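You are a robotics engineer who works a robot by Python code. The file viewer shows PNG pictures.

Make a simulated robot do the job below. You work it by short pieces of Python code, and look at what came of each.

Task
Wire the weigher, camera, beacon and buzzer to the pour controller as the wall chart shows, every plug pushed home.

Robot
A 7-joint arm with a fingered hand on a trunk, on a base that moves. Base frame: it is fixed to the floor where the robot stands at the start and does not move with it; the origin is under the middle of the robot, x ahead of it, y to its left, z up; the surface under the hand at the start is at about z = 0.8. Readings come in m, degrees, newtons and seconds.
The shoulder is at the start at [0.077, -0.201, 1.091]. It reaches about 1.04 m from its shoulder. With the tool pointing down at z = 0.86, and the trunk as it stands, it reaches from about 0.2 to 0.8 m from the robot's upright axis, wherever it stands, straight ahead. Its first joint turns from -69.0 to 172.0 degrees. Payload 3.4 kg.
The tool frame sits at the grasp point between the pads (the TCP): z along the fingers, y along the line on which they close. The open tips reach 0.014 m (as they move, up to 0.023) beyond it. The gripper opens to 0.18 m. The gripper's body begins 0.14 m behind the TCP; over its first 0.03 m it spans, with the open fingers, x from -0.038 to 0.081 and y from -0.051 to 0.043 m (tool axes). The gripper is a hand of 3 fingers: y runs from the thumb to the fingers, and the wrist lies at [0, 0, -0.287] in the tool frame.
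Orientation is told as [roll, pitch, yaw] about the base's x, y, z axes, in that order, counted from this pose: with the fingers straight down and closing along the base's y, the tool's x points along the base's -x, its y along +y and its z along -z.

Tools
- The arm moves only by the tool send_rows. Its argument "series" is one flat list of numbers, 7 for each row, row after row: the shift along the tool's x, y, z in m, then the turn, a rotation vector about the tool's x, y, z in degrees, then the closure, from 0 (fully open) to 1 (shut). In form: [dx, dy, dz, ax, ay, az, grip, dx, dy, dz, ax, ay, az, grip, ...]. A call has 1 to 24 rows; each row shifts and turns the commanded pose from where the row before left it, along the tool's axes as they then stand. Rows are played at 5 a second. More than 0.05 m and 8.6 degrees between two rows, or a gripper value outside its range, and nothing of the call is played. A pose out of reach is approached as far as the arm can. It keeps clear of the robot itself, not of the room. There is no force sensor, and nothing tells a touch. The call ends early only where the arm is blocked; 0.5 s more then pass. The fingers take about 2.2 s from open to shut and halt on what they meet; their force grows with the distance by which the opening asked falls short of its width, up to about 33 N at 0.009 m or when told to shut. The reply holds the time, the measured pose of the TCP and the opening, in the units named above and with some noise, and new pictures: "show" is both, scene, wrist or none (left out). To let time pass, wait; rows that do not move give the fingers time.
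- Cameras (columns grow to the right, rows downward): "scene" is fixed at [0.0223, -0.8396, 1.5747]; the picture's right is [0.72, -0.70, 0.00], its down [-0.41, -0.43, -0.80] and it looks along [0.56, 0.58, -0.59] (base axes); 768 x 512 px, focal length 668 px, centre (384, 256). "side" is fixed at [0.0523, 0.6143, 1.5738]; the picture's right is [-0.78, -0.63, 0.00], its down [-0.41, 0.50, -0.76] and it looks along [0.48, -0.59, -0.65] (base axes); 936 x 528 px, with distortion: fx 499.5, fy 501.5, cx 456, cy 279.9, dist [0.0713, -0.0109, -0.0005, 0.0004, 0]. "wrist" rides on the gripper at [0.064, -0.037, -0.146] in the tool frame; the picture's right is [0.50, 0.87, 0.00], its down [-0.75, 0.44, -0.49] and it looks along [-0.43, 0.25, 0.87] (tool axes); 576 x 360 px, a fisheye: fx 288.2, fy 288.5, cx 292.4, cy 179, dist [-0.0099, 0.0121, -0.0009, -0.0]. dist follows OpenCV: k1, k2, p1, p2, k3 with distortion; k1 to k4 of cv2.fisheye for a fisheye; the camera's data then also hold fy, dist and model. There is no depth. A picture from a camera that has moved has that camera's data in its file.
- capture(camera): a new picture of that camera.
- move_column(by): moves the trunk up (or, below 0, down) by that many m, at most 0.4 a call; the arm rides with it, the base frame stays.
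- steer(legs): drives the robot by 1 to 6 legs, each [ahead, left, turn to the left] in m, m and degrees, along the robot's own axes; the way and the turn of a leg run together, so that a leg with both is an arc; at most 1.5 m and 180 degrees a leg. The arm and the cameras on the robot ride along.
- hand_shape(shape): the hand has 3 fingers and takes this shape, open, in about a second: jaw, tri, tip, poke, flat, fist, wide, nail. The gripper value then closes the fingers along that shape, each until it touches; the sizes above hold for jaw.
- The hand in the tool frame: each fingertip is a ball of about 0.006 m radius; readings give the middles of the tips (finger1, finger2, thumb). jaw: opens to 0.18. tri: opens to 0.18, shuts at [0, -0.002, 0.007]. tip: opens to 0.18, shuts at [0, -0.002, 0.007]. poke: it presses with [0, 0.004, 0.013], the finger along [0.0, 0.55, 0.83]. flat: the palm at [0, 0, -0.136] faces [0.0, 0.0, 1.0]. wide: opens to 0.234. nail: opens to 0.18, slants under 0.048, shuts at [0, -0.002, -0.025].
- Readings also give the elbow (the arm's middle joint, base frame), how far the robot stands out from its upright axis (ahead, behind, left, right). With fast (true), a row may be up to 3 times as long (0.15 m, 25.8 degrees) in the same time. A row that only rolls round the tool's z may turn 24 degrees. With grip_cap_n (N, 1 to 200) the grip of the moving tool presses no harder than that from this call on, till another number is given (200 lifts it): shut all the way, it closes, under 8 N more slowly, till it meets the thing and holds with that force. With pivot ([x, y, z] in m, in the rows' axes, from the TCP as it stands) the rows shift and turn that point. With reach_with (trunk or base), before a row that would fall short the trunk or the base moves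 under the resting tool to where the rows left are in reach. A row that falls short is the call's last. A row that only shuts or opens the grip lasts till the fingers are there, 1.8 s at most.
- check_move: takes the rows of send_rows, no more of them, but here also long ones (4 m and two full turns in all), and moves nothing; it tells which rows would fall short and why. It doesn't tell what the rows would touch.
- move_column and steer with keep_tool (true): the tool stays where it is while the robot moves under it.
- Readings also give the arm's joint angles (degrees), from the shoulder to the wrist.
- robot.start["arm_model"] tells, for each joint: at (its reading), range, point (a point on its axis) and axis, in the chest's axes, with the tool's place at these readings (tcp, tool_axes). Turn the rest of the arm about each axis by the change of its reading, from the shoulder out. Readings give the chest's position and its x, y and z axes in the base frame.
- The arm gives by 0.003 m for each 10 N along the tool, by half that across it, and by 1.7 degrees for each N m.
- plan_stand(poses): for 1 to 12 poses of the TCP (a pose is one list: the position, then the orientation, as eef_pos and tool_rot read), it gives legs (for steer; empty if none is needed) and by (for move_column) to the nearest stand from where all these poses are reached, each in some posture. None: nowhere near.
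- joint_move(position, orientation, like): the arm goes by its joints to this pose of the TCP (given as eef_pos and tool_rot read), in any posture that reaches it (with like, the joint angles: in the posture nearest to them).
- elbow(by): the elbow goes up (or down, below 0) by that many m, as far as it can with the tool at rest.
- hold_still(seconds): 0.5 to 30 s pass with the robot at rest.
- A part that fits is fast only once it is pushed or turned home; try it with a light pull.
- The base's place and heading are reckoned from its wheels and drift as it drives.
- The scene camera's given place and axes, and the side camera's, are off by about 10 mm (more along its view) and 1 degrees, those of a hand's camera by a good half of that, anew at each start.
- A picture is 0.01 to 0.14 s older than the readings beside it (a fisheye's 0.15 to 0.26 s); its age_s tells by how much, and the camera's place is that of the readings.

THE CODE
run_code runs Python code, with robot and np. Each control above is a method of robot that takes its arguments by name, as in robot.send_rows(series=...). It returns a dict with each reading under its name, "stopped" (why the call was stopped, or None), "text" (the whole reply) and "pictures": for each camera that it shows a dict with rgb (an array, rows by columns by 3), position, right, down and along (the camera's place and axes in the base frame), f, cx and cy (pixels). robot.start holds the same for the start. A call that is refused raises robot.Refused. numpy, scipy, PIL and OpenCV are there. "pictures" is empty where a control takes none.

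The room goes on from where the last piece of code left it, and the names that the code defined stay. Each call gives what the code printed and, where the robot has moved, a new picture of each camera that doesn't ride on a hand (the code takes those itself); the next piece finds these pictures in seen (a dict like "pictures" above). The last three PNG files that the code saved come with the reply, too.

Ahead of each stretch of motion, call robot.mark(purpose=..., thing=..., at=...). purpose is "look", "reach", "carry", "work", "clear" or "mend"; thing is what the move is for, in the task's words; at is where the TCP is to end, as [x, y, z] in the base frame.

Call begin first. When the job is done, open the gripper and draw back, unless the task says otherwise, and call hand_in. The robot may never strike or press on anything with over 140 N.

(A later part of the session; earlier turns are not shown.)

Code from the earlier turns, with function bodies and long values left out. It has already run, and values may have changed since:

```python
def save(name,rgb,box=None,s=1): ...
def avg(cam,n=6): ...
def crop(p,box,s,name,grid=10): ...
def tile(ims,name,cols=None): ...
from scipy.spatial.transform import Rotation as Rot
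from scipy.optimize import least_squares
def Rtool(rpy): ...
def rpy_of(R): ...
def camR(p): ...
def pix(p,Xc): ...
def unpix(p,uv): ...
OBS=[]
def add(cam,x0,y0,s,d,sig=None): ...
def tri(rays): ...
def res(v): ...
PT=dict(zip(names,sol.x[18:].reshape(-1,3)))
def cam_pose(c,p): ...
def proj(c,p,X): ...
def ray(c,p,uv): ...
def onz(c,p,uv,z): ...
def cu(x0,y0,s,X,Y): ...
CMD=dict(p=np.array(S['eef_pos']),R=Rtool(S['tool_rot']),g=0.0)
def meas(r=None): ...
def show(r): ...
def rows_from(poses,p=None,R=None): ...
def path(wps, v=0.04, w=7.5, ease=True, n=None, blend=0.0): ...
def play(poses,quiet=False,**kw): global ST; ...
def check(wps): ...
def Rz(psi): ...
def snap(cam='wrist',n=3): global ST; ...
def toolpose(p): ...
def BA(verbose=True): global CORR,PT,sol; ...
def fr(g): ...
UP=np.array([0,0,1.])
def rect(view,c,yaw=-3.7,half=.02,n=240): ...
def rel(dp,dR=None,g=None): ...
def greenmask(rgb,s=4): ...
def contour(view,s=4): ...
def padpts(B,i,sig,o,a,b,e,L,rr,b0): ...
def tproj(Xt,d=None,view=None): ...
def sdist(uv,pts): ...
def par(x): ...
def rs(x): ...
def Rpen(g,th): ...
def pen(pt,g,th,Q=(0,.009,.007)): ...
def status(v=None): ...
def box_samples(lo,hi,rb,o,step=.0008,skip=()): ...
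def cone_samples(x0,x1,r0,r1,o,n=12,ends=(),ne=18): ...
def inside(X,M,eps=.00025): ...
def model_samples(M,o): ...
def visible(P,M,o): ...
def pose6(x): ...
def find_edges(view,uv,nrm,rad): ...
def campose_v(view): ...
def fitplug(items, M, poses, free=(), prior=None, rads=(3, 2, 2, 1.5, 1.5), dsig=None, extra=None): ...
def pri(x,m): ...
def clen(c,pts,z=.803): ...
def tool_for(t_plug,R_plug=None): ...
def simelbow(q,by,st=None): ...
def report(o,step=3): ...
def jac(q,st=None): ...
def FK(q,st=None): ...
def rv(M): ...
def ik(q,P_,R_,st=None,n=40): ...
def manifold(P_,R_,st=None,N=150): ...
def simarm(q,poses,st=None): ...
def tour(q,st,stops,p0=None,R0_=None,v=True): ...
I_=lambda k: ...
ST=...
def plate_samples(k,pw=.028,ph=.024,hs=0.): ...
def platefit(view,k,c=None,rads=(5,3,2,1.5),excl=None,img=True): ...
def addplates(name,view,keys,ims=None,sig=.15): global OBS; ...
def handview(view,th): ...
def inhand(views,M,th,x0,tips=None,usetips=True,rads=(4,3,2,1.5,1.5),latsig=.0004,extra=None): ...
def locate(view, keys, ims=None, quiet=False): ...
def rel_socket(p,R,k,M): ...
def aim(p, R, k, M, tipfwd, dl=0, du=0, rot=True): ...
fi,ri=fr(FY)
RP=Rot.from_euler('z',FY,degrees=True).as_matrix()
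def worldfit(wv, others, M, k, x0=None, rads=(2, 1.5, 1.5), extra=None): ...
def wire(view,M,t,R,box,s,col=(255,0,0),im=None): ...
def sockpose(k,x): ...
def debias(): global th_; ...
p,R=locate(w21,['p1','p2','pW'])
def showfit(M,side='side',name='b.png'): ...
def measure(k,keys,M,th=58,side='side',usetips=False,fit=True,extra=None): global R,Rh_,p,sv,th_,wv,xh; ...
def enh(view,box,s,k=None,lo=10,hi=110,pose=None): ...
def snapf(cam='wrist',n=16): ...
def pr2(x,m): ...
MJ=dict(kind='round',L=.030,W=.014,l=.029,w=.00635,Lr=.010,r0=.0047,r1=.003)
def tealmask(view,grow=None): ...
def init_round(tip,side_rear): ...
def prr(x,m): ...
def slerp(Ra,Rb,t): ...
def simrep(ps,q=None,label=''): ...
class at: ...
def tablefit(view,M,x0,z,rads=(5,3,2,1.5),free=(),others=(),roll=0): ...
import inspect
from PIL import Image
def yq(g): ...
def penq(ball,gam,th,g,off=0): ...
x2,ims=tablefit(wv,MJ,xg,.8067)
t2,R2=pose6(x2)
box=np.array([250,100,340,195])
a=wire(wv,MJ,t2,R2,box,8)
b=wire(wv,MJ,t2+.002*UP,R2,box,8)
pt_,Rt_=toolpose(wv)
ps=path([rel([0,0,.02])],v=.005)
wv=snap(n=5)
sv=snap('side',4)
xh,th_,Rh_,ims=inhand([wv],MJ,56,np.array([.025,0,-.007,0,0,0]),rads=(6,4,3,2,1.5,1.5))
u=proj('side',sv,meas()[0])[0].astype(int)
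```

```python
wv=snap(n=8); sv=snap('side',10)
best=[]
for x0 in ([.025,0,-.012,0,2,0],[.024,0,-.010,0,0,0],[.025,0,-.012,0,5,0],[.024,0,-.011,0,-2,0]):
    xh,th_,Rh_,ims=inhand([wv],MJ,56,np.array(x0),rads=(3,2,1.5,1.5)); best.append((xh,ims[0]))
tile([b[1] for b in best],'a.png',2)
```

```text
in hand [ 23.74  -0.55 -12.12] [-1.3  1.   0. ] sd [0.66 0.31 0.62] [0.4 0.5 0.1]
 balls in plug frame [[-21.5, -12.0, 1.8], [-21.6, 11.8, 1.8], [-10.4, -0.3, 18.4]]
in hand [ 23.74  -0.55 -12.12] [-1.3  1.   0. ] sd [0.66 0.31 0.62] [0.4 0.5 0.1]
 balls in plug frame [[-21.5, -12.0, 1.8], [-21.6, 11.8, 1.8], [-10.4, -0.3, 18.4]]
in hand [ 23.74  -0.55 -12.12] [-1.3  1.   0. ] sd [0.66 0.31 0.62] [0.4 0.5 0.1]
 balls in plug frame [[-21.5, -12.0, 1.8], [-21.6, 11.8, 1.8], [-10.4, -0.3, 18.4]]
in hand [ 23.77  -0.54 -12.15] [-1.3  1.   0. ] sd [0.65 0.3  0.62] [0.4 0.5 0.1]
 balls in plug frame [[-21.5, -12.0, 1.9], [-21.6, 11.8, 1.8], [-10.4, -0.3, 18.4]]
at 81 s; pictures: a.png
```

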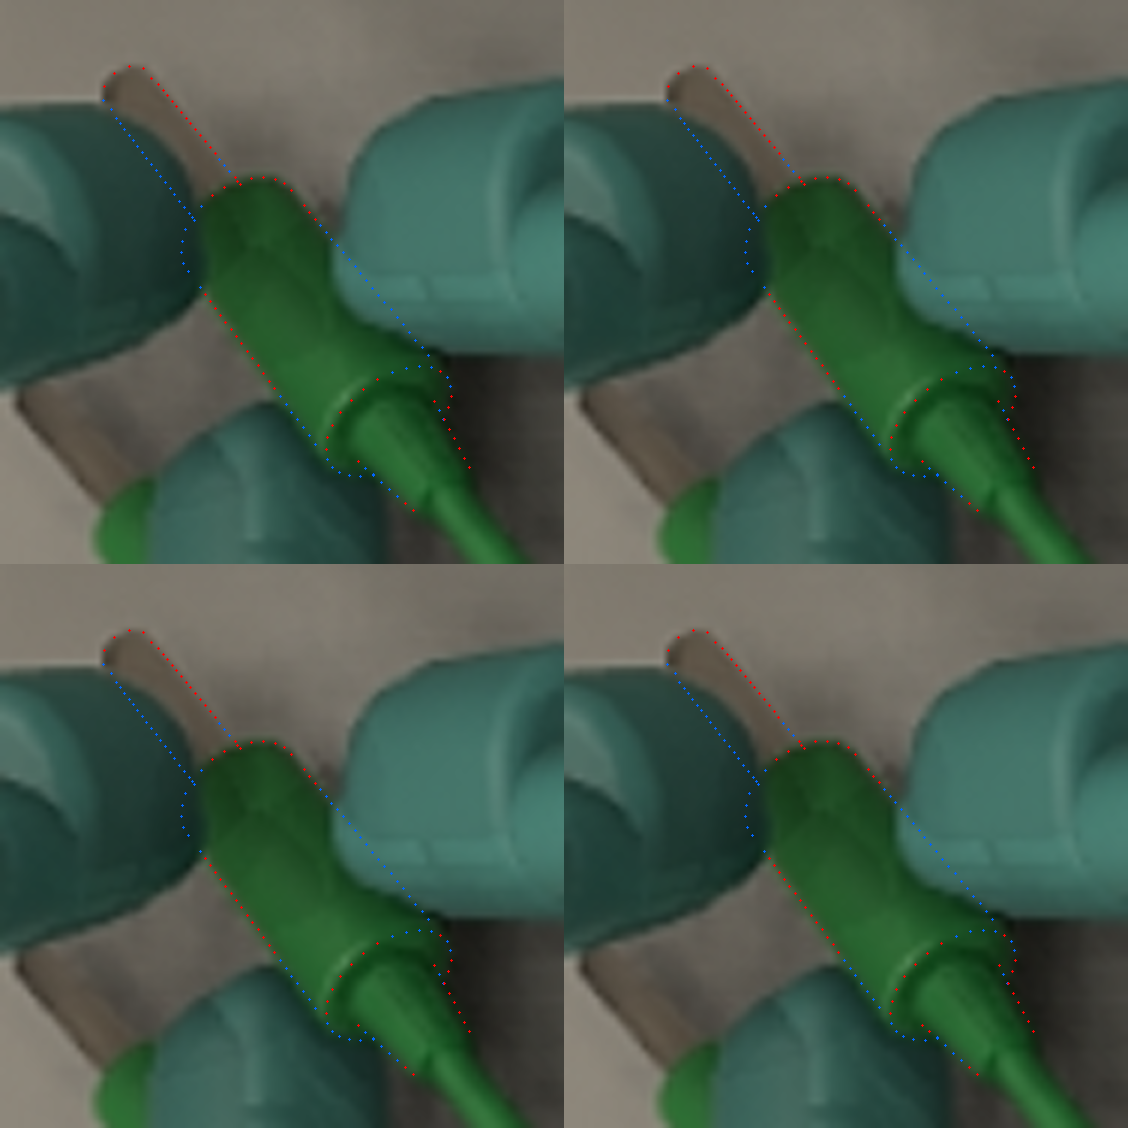

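```python
ps=[rel([0,0,.001*(i+1)],g=.945) for i in range(5)]; r=play(ps,grip_cap_n=6)
wv=snap(n=5)
xh,th_,Rh_,ims=inhand([wv],MJ,56,xh,rads=(4,3,2,1.5,1.5)); tile([crop(wv,[230,70,380,220],5,None,0)]+ims[:1],'a.png',2)
```

```text
t 83.0 pos [0.588, 0.2859, 0.8392] rot [-55.9, -0.3, 146.5] w 0.0101 stop None
  tips [[0.0101, 0.0062, 0.0087], [-0.0118, 0.0069, 0.0076], [0.0007, -0.0105, 0.0068]] q [93.6, 14.6, -89.1, 101.5, -133.7, 44.7, 45.9]
  err mm [1.0265 1.0076 0.4998] deg [ 0.08  0.31 -0.13]
in hand [ 26.11   0.62 -14.28] [-0.3  0.5 -0. ] sd [0.65 0.3  0.63] [0.3 0.4 0.1]
 balls in plug frame [[-22.3, -10.9, 4.1], [-23.8, 11.0, 4.1], [-14.8, -1.4, 19.1]]
at 83 s; pictures: scene, side, a.png
```

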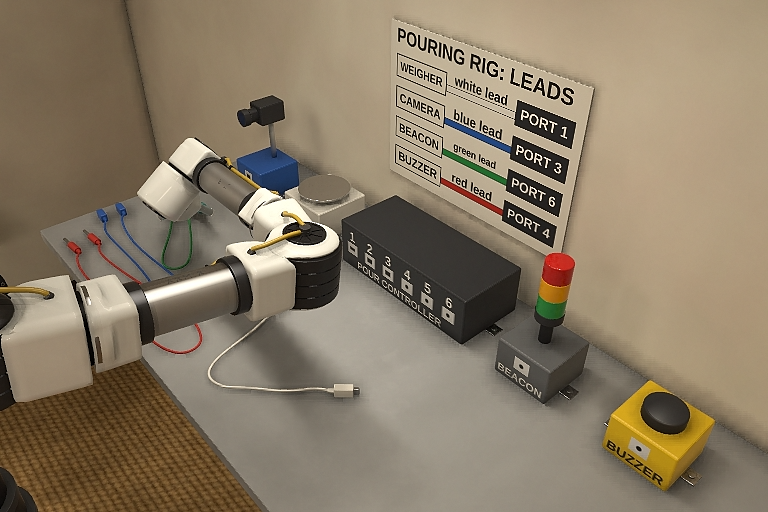

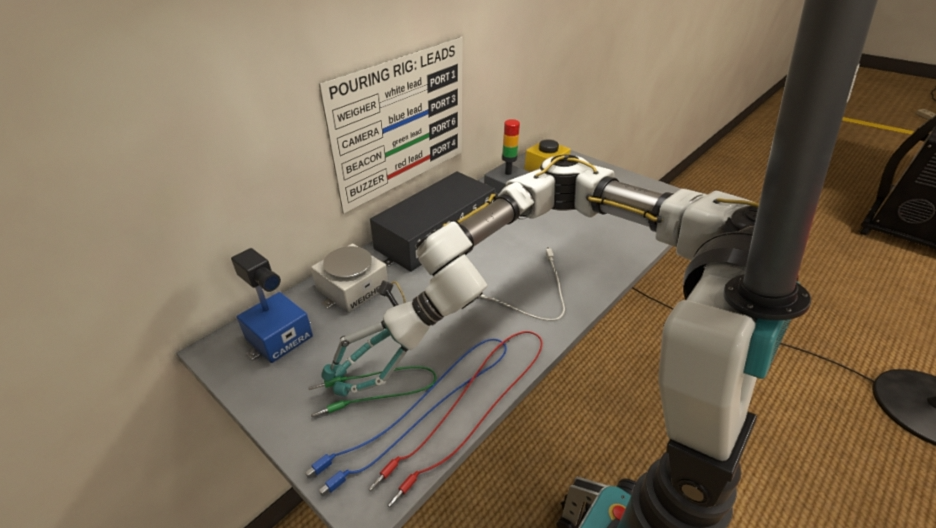

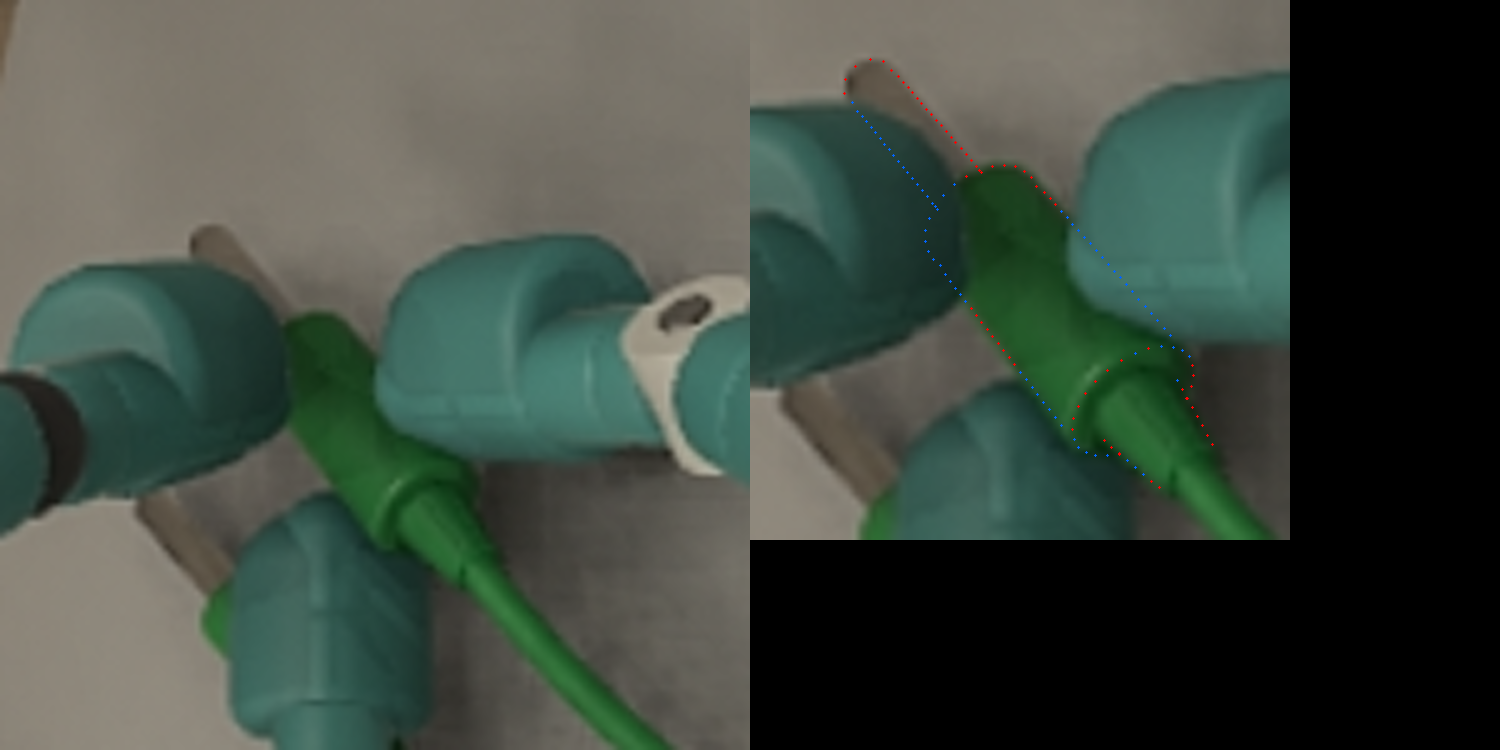

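```python
xh=np.array([.025,0,-.013,-.5,.7,0]); Rh0=Rpen(0,56); t,R_=pose6(xh); th_=Rh0.T@t; Rh_=Rh0.T@R_; debias()
g=CMD['g']
pe,Re=tool_for(PT['pB']-(.028+.022)*fi,RP@Rot.from_euler('x',0).as_matrix()); print(pe,rpy_of(Re))
wps=[(np.array([.60,.25,.866]),Rpen(53,56),g),(np.array([.618,.1,.872]),Rpen(35,56),g),(np.array([.615,-.3,.872]),Rpen(5,56),g),(pe-np.array([-.001,.0015,.002]),Re,g)]
ps=path(wps,v=.036,w=6,blend=2); simrep(ps); print(len(ps))
o=simarm(ST['joint angles'],ps)
for a,b in list(zip(o,ps))[::3]: print(b[0].round(3),a[0].round(),a[1][3].round(2))
```

```text
[ 0.6125 -0.4842  0.8583] [-56.7      0.0061  86.7098]
 24 rows end [  90.  100.  -88.  115. -123.   30.   38.] elb [ 0.05 -0.58  1.1 ] low 1.05 marg [ 75.  39.  58.  10.  23.  53. 108.] err 0.0 dq 5.0
24
[0.59  0.276 0.846] [  94.   16.  -89.  103. -133.   45.   46.] [ 0.45 -0.28  1.05]
[0.607 0.187 0.868] [  95.   26.  -86.  113. -137.   54.   55.] [ 0.44 -0.34  1.06]
[0.616 0.082 0.872] [  94.   37.  -84.  123. -141.   62.   63.] [ 0.4  -0.41  1.06]
[ 0.617 -0.024  0.872] [  94.   51.  -84.  130. -141.   62.   64.] [ 0.34 -0.48  1.06]
[ 0.616 -0.13   0.872] [  94.   66.  -84.  134. -140.   59.   63.] [ 0.27 -0.54  1.07]
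[ 0.615 -0.236  0.872] [  94.   79.  -85.  133. -138.   53.   60.] [ 0.18 -0.57  1.08]
[ 0.615 -0.341  0.868] [  94.   90.  -86.  128. -134.   45.   54.] [ 0.11 -0.58  1.09]
[ 0.614 -0.447  0.86 ] [  91.   98.  -87.  119. -127.   34.   43.] [ 0.06 -0.58  1.1 ]
at 83 s; pictures: none, as the robot has not moved
```

```python
print('floor base at',onz('side',sv,np.array([[915,400],[880,390]]),0.0))
r=play(ps+[ps[-1]]*2)
wv=snap(n=5); ims=[]; addplates('wB1',wv,['pB','p6','pZ'],ims)
Image.fromarray(wv['rgb']).resize((1152,720),Image.LANCZOS).save('a.png'); tile(ims,'b.png')
```

```text
floor base at [-0.5314 -1.3407  0.    ]
t 89.9 pos [0.61, -0.4856, 0.8562] rot [-56.6, -0.1, 86.4] w 0.0094 stop None
  tips [[0.0099, 0.0056, 0.0068], [-0.0093, 0.0064, 0.0069], [0.0007, -0.0105, 0.0068]] q [89.0, 100.5, -84.8, 116.8, -124.0, 32.2, 39.8]
  err mm [-3.4649  0.0971 -0.1202] deg [ 0.11  0.09 -0.31]
wB1 pB [254.49 102.73] d [-1.9 -0.8  2.2] along -2.9 hole -0.5 n 87
wB1 p6 [189.11 238.73] d [-2.2 -2.8  2.7] along -4.3 hole -0.46 n 92
wB1 pZ [ 391.77 -111.91] d [0. 0. 0.] along 0.0 hole 0.0 n 0
at 90 s; pictures: scene, side, a.png, b.png
```

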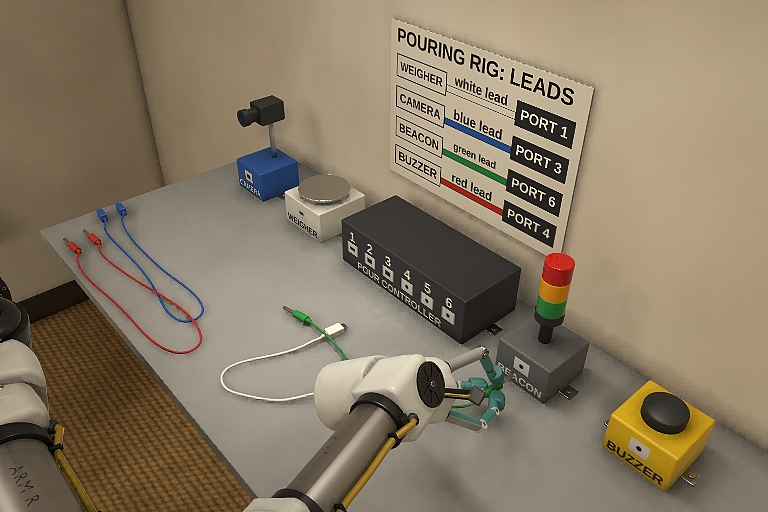

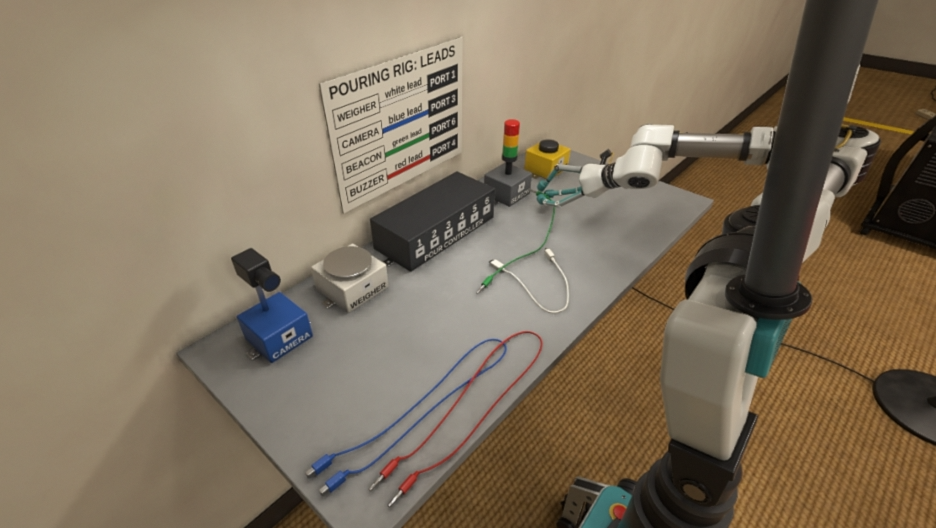

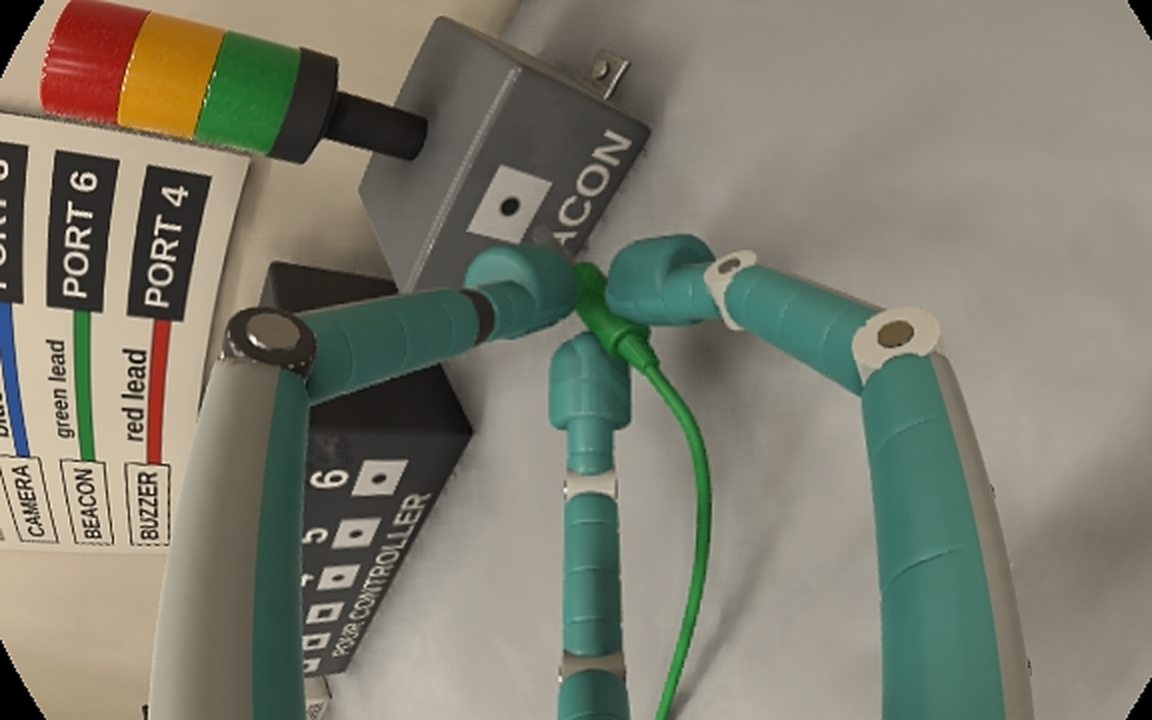

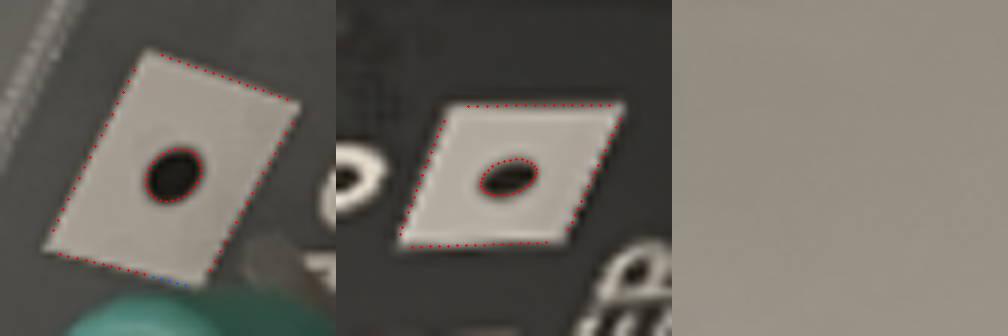

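```python
OBS=[o for o in OBS if not(o[0]=='wB1' and o[1]=='pZ')]
wv=snap(n=10); ims=[]; addplates('wB1',wv,['pB','p6','p5','p4','p3'],ims)
old={k:PT[k].copy() for k in PT}; BA(); print({k:((PT[k]-old[k])*1e3).round(1) for k in PT})
cv=snap('scene',12); u=proj('scene',cv,PT['pB']-.03*fi)[0].astype(int); crop(cv,[u[0]-50,u[1]-40,u[0]+50,u[1]+40],10,'a.png',0)
```

```text
wB1 pB [254.49 102.73] d [-1.8 -0.8  2.2] along -2.8 hole -0.51 n 87
wB1 p6 [189.11 238.73] d [-2.2 -2.8  2.7] along -4.3 hole -0.46 n 92
wB1 p5 [177.44 266.4 ] d [-4.  -5.2  4. ] along -7.6 hole -0.26 n 92
wB1 p4 [168.63 288.37] d [-3.7 -5.3  3.8] along -7.3 hole -0.35 n 92
wB1 p3 [161.83 306.11] d [-3.6 -5.9  3.7] along -7.7 hole -0.14 n 92
cost 44.497673485862585 dof 196
[[ 0.0114 -0.0022 -0.0053  0.0033  0.0148  0.0033]
 [ 0.0104 -0.0083 -0.0023 -0.0046  0.0048  0.0058]
 [-0.001   0.0004  0.0076 -0.0041 -0.0024  0.0072]] [0.0004 0.0004 0.0009 0.0014 0.0015 0.0017]
{'wrist': array([ 0.2,  0.3,  0.2, -1.9, -0.8,  0. ]), 'w1': array([-0.4, -0.3, -0.6,  1.5,  2.3,  2. ]), 'w2': array([ 0.5, -0.3,  0.3, -0.3, -2.6, -0.2]), 'w5': array([ 0.3,  0.2,  0. , -0.3, -0.6, -0.2]), 'w6': array([-0.3, -0.2, -0. , -0.7,  0.2,  0.1]), 'w16': array([-0.3, -0.1, -0. , -0.8,  0.1,  0.1]), 'w15': array([-0.1,  0.2,  0.4, -0.1, -0.4, -0.8]), 'wB1': array([ 0.1,  0.2, -0.4,  0.9,  1.6, -0.4])}
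A1 [ 0.4357 -0.279   0.8189] [0.4877 0.6318 1.1435]
A2 [ 0.4242 -0.275   0.8194] [0.4885 0.6403 1.127 ]
A3 [ 0.4138 -0.3017  0.8195] [0.5058 0.6033 1.1589]
A4 [ 0.4252 -0.3061  0.8186] [0.4992 0.5947 1.1797]
A5 [ 0.3982 -0.2938  0.8111] [0.6271 1.3521 2.7871]
A6 [ 0.4083 -0.2655  0.8108] [0.5601 1.8516 2.9046]
A7 [ 0.4152 -0.3003  0.8127] [0.5271 1.246  2.718 ]
A8 [ 0.4257 -0.2626  0.8067] [0.5623 1.909  2.9817]
A9 [ 0.4144 -0.2585  0.8071] [0.5462 1.9951 3.0093]
cFBL [ 0.7161 -0.052   0.8038] [1.1758 1.1184 1.14  ]
p1 [ 0.712  -0.085   0.8473] [0.5559 0.5955 0.811 ]
p2 [ 0.7087 -0.135   0.8472] [0.5315 0.5833 0.8128]
p3 [ 0.7053 -0.1848  0.8474] [0.5493 0.5725 0.8225]
p4 [ 0.7022 -0.2347  0.8474] [0.5578 0.5675 0.8228]
p5 [ 0.6991 -0.2846  0.8474] [0.5663 0.5604 0.8205]
p6 [ 0.6961 -0.3345  0.8473] [0.5877 0.5575 0.8174]
pB [ 0.6863 -0.4899  0.8473] [0.9472 0.6374 0.887 ]
pK [0.7339 0.2793 0.8473] [1.2392 1.1311 0.9586]
pW [0.7217 0.0791 0.8479] [0.7838 0.8422 0.8971]
pZ [ 0.6739 -0.6893  0.8472] [1.1804 0.9042 0.9644]
{'A1': array([ 0. , -0.2,  0.3]), 'A2': array([ 0. , -0.2,  0.3]), 'A3': array([ 0.1, -0.2,  0.3]), 'A4': array([ 0.1, -0.2,  0.4]), 'A5': array([-0. ,  0. , -0.1]), 'A6': array([-0. ,  0.1, -0.2]), 'A7': array([ 0. ,  0. , -0.1]), 'A8': array([ 0. ,  0.1, -0.2]), 'A9': array([ 0. ,  0.1, -0.2]), 'bFBL': array([ 0.3, -0.1,  0.3]), 'bFTL': array([ 0.3, -0. ,  0.3]), 'bFTR': array([ 0.5, -0.1,  0.3]), 'cBTL': array([-0.2,  0.2,  0.3]), 'cBTR': array([0.2, 0.2, 0.3]), 'cFBL': array([-0.2,  0. ,  0.3]), 'cFBR': array([ 0.2, -0. ,  0.3]), 'cFTL': array([-0.2,  0.1,  0.3]), 'cFTR': array([0.3, 0. , 0.3]), 'g1': array([-0.7, -0.2,  0.2]), 'g2': array([-0.7, -0.2,  0.2]), 'kBTR': array([-0.6,  0.1,  0.2]), 'kFBR': array([-0.6, -0. ,  0.2]), 'kFTL': array([-0.7, -0.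 ,  0.2]), 'kFTR': array([-0.6, -0. ,  0.2]), 'p1': array([-0.2,  0.1,  0.3]), 'p2': array([-0.1,  0.1,  0.3]), 'p3': array([-0.1,  0.1,  0.3]), 'p4': array([-0.1,  0.1,  0.4]), 'p5': array([0.1, 0.1, 0.4]), 'p6': array([0.4, 0.1, 0.2]), 'pB': array([ 0.4, -0.3,  0.2]), 'pK': array([-0.7, -0. ,  0.3]), 'pW': array([-0.3, -0. ,  0.2]), 'pZ': array([ 0.7, -0.2,  0.3]), 'r1': array([-0.8, -0.4,  0.3]), 'r2': array([-0.7, -0.4,  0.3]), 'wBTR': array([-0.3,  0.2,  0.2]), 'wFBR': array([-0.3,  0. ,  0.3]), 'wFTL': array([-0.5,  0. ,  0.2]), 'wFTR': array([-0.3,  0. ,  0.3]), 'zBTL': array([ 0.7, -0.1,  0.3]), 'zFBL': array([ 0.6, -0.2,  0.3]), 'zFBR': array([ 0.7, -0.3,  0.3]), 'zFTL': array([ 0.6, -0.1,  0.3]), 'zFTR': array([ 0.8, -0.2,  0.3])}
at 90 s; pictures: a.png
```

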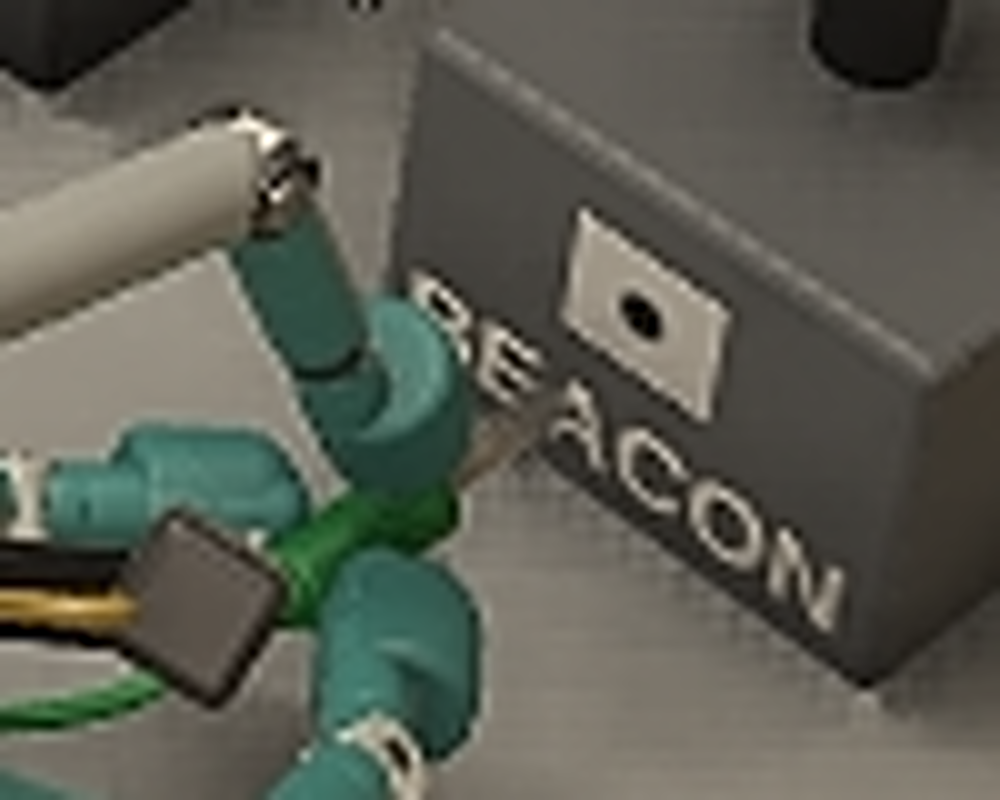

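```python
e,a=measure('pB',['pB','p6','p5','p4'],MJ,th=56,side='scene',usetips=True)
cv=sv; sv2=snap('side',12)
xw,ims=worldfit(wv,[cv],MJ,'pB'); 
u=proj('side',sv2,PT['pB']-.04*fi)[0].astype(int); t,R_=sockpose('pB',xw)
tile(ims+[wire(sv2,MJ,t,R_,np.array([u[0]-25,u[1]-25,u[0]+25,u[1]+25]),12),crop(sv2,[u[0]-25,u[1]-25,u[0]+25,u[1]+25],12,None,0)],'a.png',2)
```

```text
FK [ 0.6071 -0.4818  0.8622] [-56.8    0.14  86.41] elbow [0.0416, -0.5832, 1.1008]
  cam-tool [ 0.6096 -0.486   0.8582] [-56.76  -0.11  86.45]
  true-cmd [-3.7 -0.4  1.2]
in hand [ 25.18  -0.66 -11.75] [-1.2 -0.9  0. ] sd [0.6  0.29 0.62] [0.4 0.7 0.1]
 balls in plug frame [[-22.4, -9.7, 3.7], [-23.2, 9.5, 2.9], [-13.4, -0.3, 16.9]]
  tip in socket frame (fwd,left,up) mm [-24.8   -3.04   1.05] yaw,pitch,roll [-1.  -1.6  0. ]
  body front [-51.62  -1.9   -0.86] tip [-23.63  -2.37  -0.14] ypr [-1.  -1.5 -0. ] sd [0.93 0.47 0.94] [0.4 0.7 0.1]
at 90 s; pictures: b.png, a.png
```

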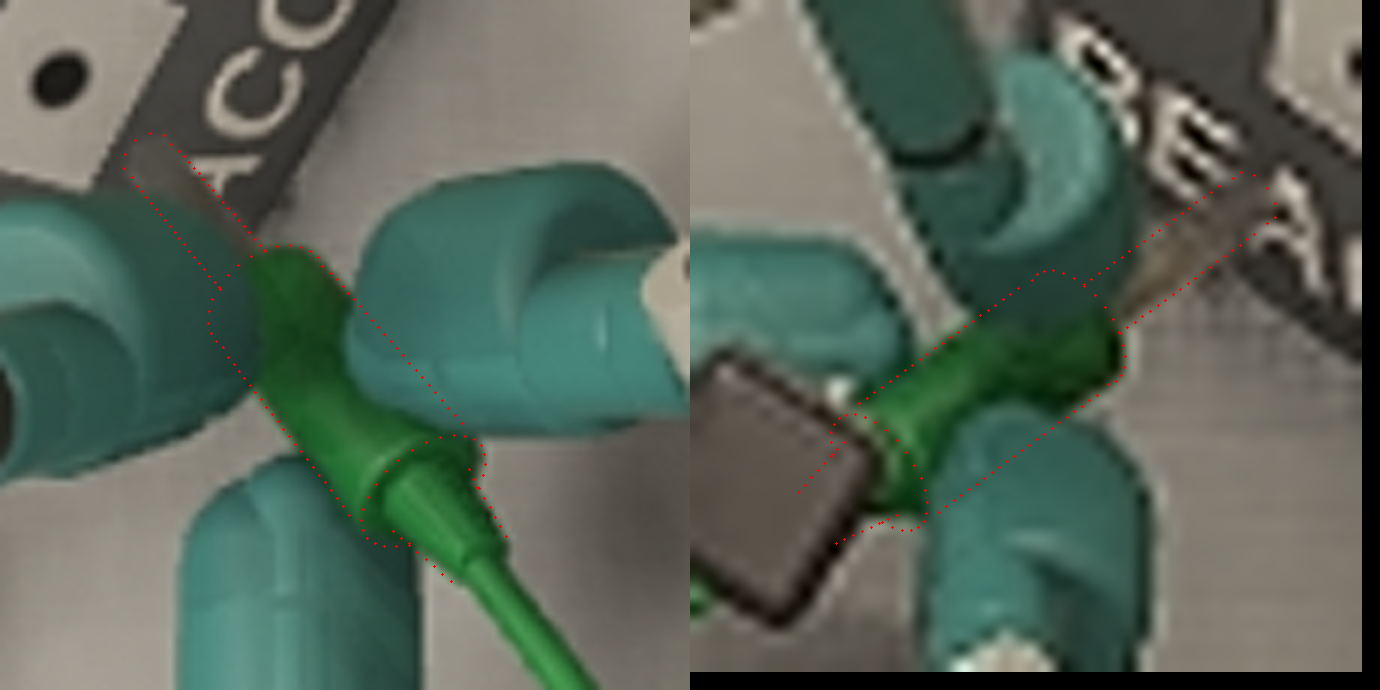

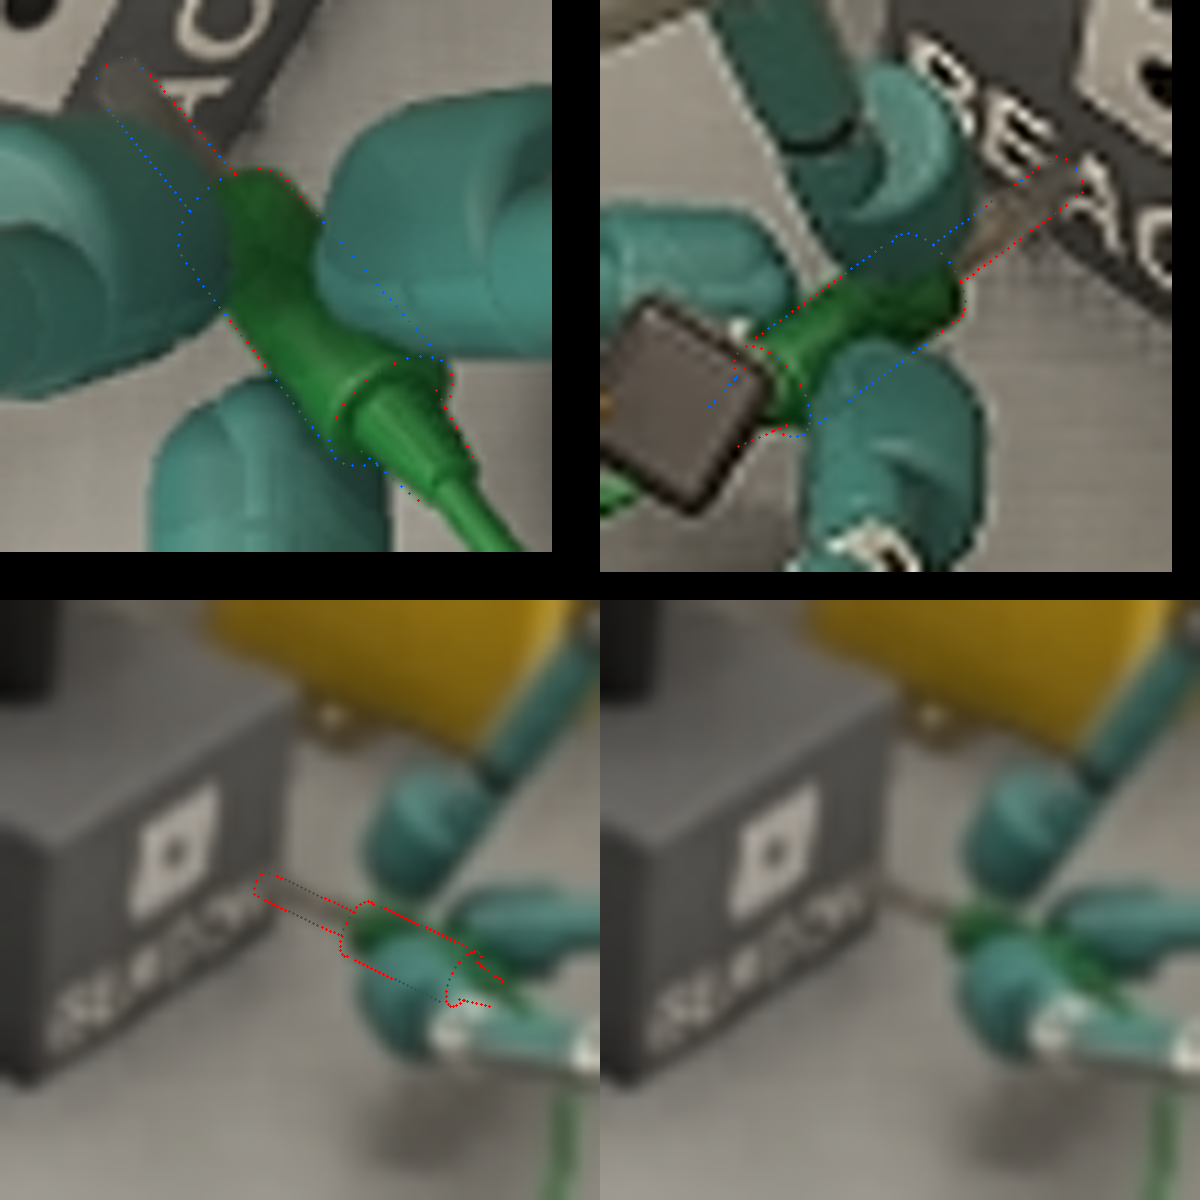

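```python
def localfix(view,keys):
    # shift a fixed camera so that the socket plates land on their pixels
    o,Rc=cam_pose(view['cam'],view); view.pop('rpose',None); D=[]
    for k in keys:
        u,c,dd,hs,ws,im=platefit(view,k,rads=(2,1.5,1.5)); du=u-pix(view,(PT[k]-o)@Rc)[0]; print('  ',view['cam'],k,du.round(2),round(ws)); D.append(du)
    du=np.mean(D,0); X=PT[keys[0]]
    x=least_squares(lambda x:pix(view,(X-o)@(Rc@Rot.from_rotvec([x[0],x[1],0]).as_matrix()))[0]-pix(view,(X-o)@Rc)[0]-du,[0,0]).x
    view['rpose']=(o,Rc@Rot.from_rotvec([x[0],x[1],0]).as_matrix())
localfix(cv,['pB']); localfix(sv2,['pB'])
def greenness(view,col):
    v=dict(view); v.pop('f32',None); return v
xw,ims=worldfit(wv,[cv,sv2],MJ,'pB'); tile(ims,'a.png')
xw2,ims=worldfit(None,[cv,sv2],MJ,'pB',x0=xw.copy())
```

```text
scene pB [-0.01  0.02] 92
   side pB [ 0.03 -0.07] 88
  body front [-52.61  -2.32  -0.06] tip [-24.61  -2.63   0.3 ] ypr [-0.6 -0.7  0. ] sd [0.34 0.15 0.27] [0.3 0.6 0.1]
  body front [-53.39  -2.38   0.58] tip [-25.41  -1.76  -0.37] ypr [ 1.3  1.9 -0. ] sd [0.48 0.22 0.34] [0.7 1.  0.1]
at 90 s; pictures: a.png
```

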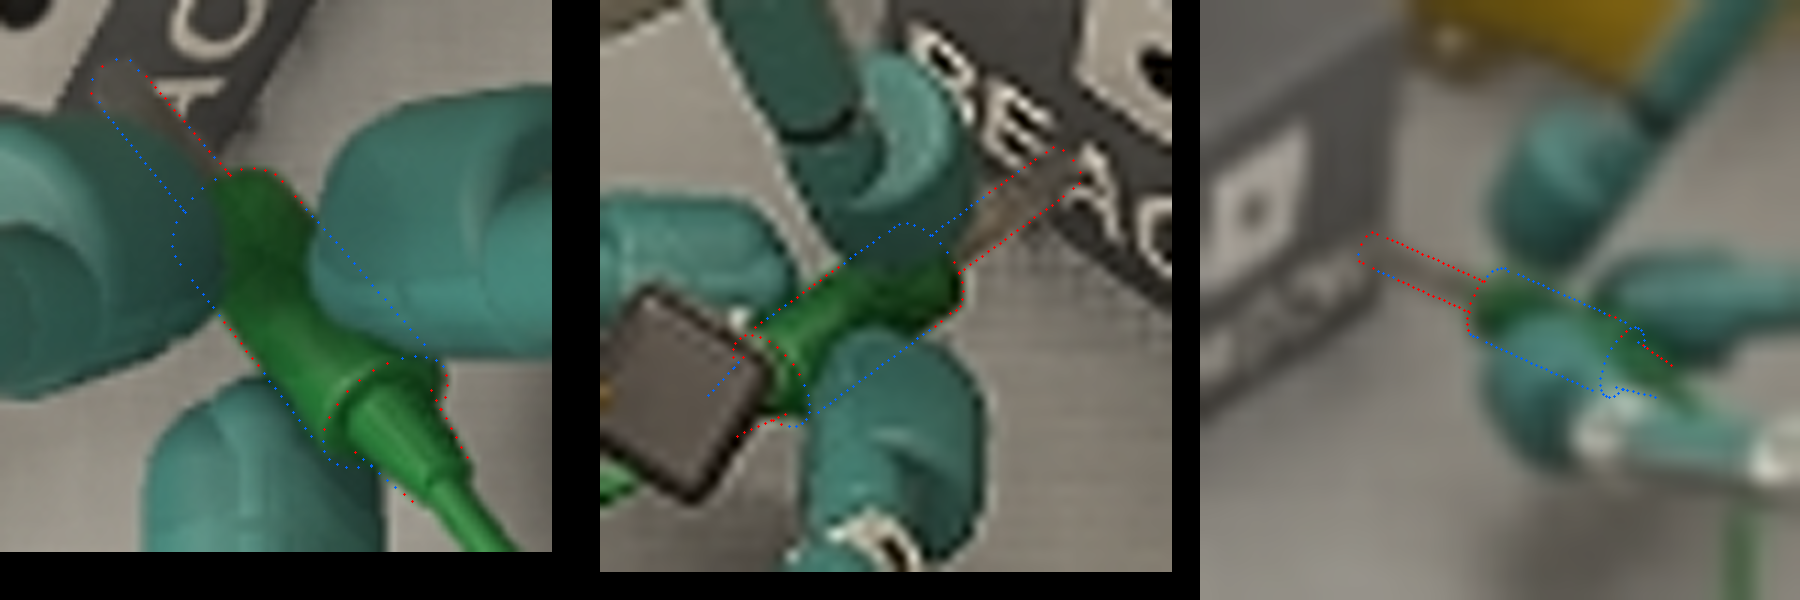

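```python
def adopt(k,xw):
    global th_,Rh_,p,R
    p,R=wv['tool']; t,R_=sockpose(k,xw); th_=R.T@(t-p); Rh_=R.T@R_
def m3(k,keys,M,cams_=('scene','side'),fix=True,rads=(2.5,2,1.5,1.5),name='a.png',extra=None,keep=False):
    global wv,cv,sv2,xw,p,R
    wv=snap(n=6); p,R=locate(wv,keys,quiet=True); print('  true-cmd (f,l,u)',(RP.T@(p-CMD['p'])*1e3).round(1),'read-cmd',(RP.T@(toolpose(wv)[0]-CMD['p'])*1e3).round(1))
    print('  rigid:',end=''); rel_socket(p,R,k,M); oth=[snap(c,8) for c in cams_]
    xw,ims=worldfit(wv,oth,M,k,rads=rads,extra=extra)
    if not keep: adopt(k,xw)
    X=PT[k]-.015*fi; out=[]
    for v in [wv]+oth:
        o,Rc=v['rpose'] if 'rpose' in v else cam_pose(v['cam'],v); u=pix(v,(X-o)@Rc)[0].astype(int); h={'wrist':50,'scene':30,'side':20}[v['cam']]
        out.append(crop(v,[u[0]-h,u[1]-h,u[0]+h,u[1]+h],300//h,None,0))
    tile(ims+out,name,len(ims)); return oth
xw,ims=worldfit(wv,[cv,sv2],MJ,'pB'); adopt('pB',xw)
tg=aim(p,R,'pB',MJ,-.003); print((tg[0]-CMD['p'])*1e3)
ps=path([tg],v=.006); r=play(ps+[ps[-1]]*2)
oth=m3('pB',['pB','p6','p5','p4'],MJ)
```

```text
body front [-52.61  -2.32  -0.06] tip [-24.61  -2.63   0.3 ] ypr [-0.6 -0.7  0. ] sd [0.34 0.15 0.27] [0.3 0.6 0.1]
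[21.8227  0.6116  0.3675]
t 92.4 pos [0.6343, -0.4836, 0.8599] rot [-55.8, -0.1, 86.8] w 0.0097 stop None
  tips [[0.0099, 0.0056, 0.0068], [-0.0093, 0.0064, 0.0069], [0.0007, -0.0105, 0.0068]] q [88.5, 96.8, -83.3, 112.8, -120.9, 33.3, 36.6]
  err mm [-0.9877  1.4855  3.2122] deg [ 0.1   0.16 -0.54]
  true-cmd (f,l,u) [-1.4  0.1  1.9] read-cmd [-1.7  1.7  2. ]
  rigid:  tip in socket frame (fwd,left,up) mm [-0.78  0.64  0.47] yaw,pitch,roll [-0.1  0.2  0. ]
  body front [-27.16   1.3   -0.59] tip [0.81 0.54 0.37] ypr [-1.5 -2.   0. ] sd [0.36 0.17 0.33] [0.3 0.4 0.1]
at 92 s; pictures: scene, side, a.png
```

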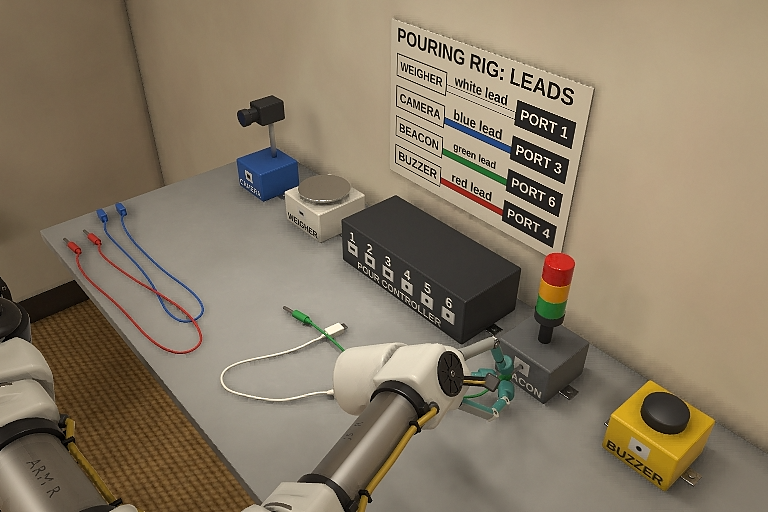

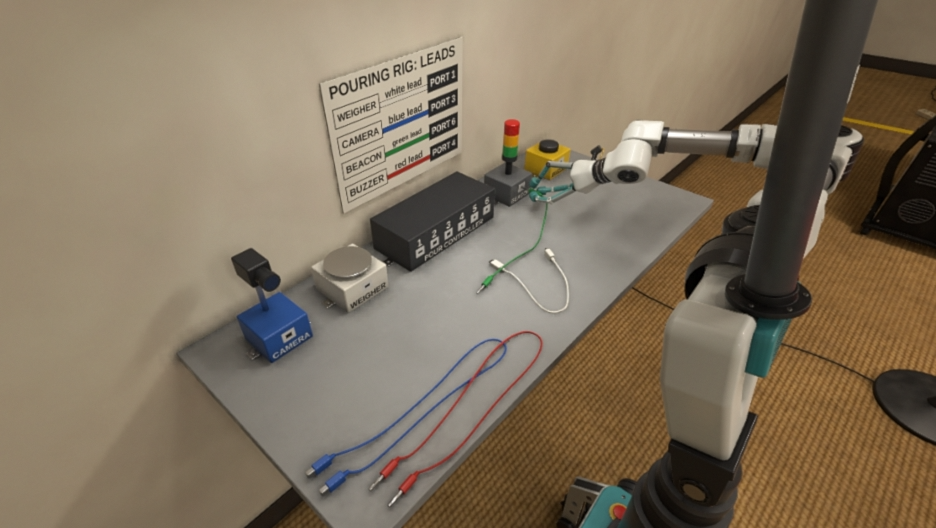

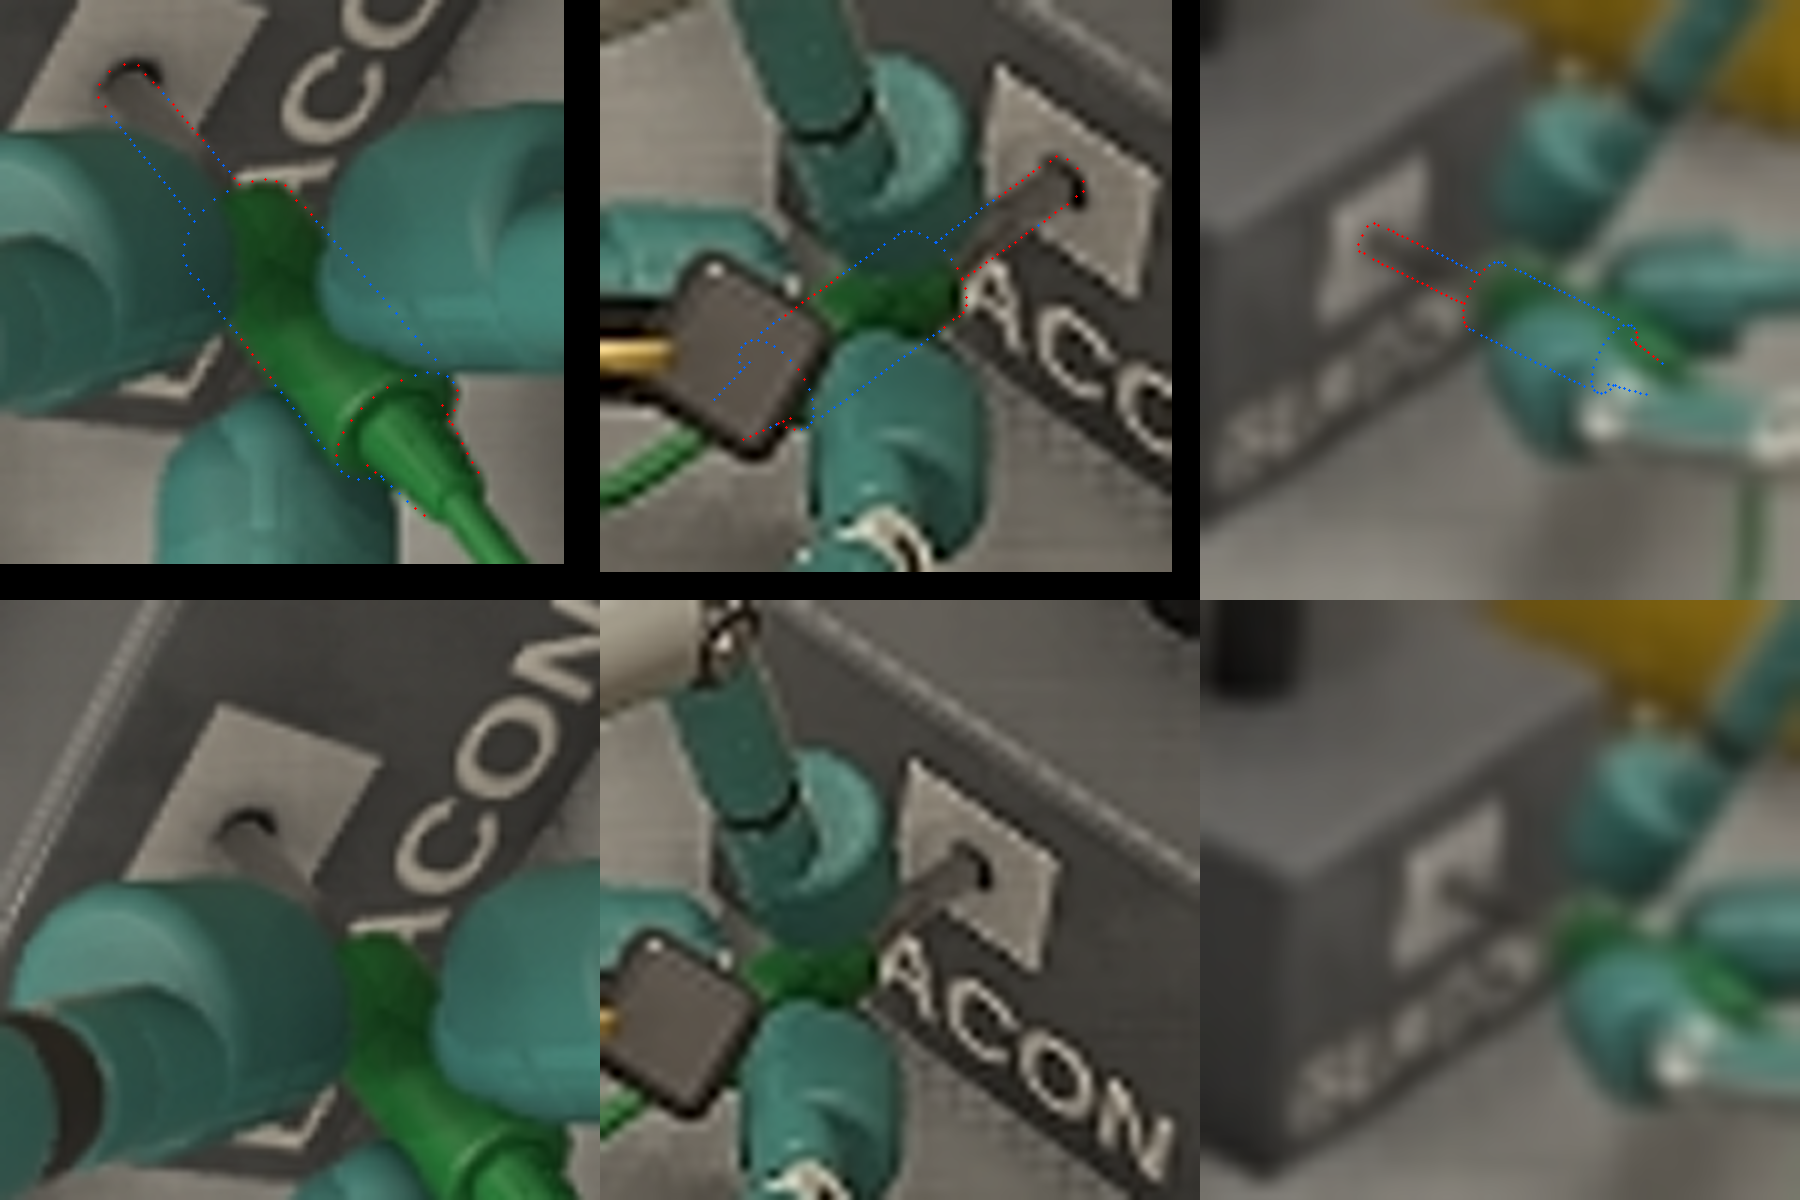

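```python
x_=np.array([-.02878,.00069,.00057,-.1,.2,0]); adopt('pB',x_); keepB=(th_.copy(),Rh_.copy())
robot.mark(purpose='work',thing='green lead plug into the beacon',at=[float(x) for x in CMD['p']+.029*fi])
ps=path([rel(.008*fi+.0005*ri-.0002*UP)],v=.002,ease=False); r=play(ps+[ps[-1]]*1)
oth=m3('pB',['pB','p6','p5','p4'],MJ,keep=True)
```

```text
t 93.6 pos [0.6402, -0.4832, 0.8584] rot [-55.7, -0.1, 86.8] w 0.0097 stop None
  tips [[0.0099, 0.0056, 0.0068], [-0.0093, 0.0064, 0.0069], [0.0007, -0.0105, 0.0068]] q [88.4, 96.0, -83.1, 111.8, -120.6, 33.3, 36.1]
  err mm [-3.0371  2.9133  1.9122] deg [ 0.11  0.26 -0.54]
  true-cmd (f,l,u) [-4.6  0.2  2.1] read-cmd [-4.2  0.   1.6]
  rigid:  tip in socket frame (fwd,left,up) mm [3.94 0.2  0.35] yaw,pitch,roll [-0.1  0.3 -0. ]
  body front [-21.7    0.76  -0.96] tip [ 6.24 -0.3   0.43] ypr [-2.2 -2.8  0. ] sd [0.56 0.19 0.36] [0.5 0.9 0.1]
at 94 s; pictures: scene, side, a.png
```

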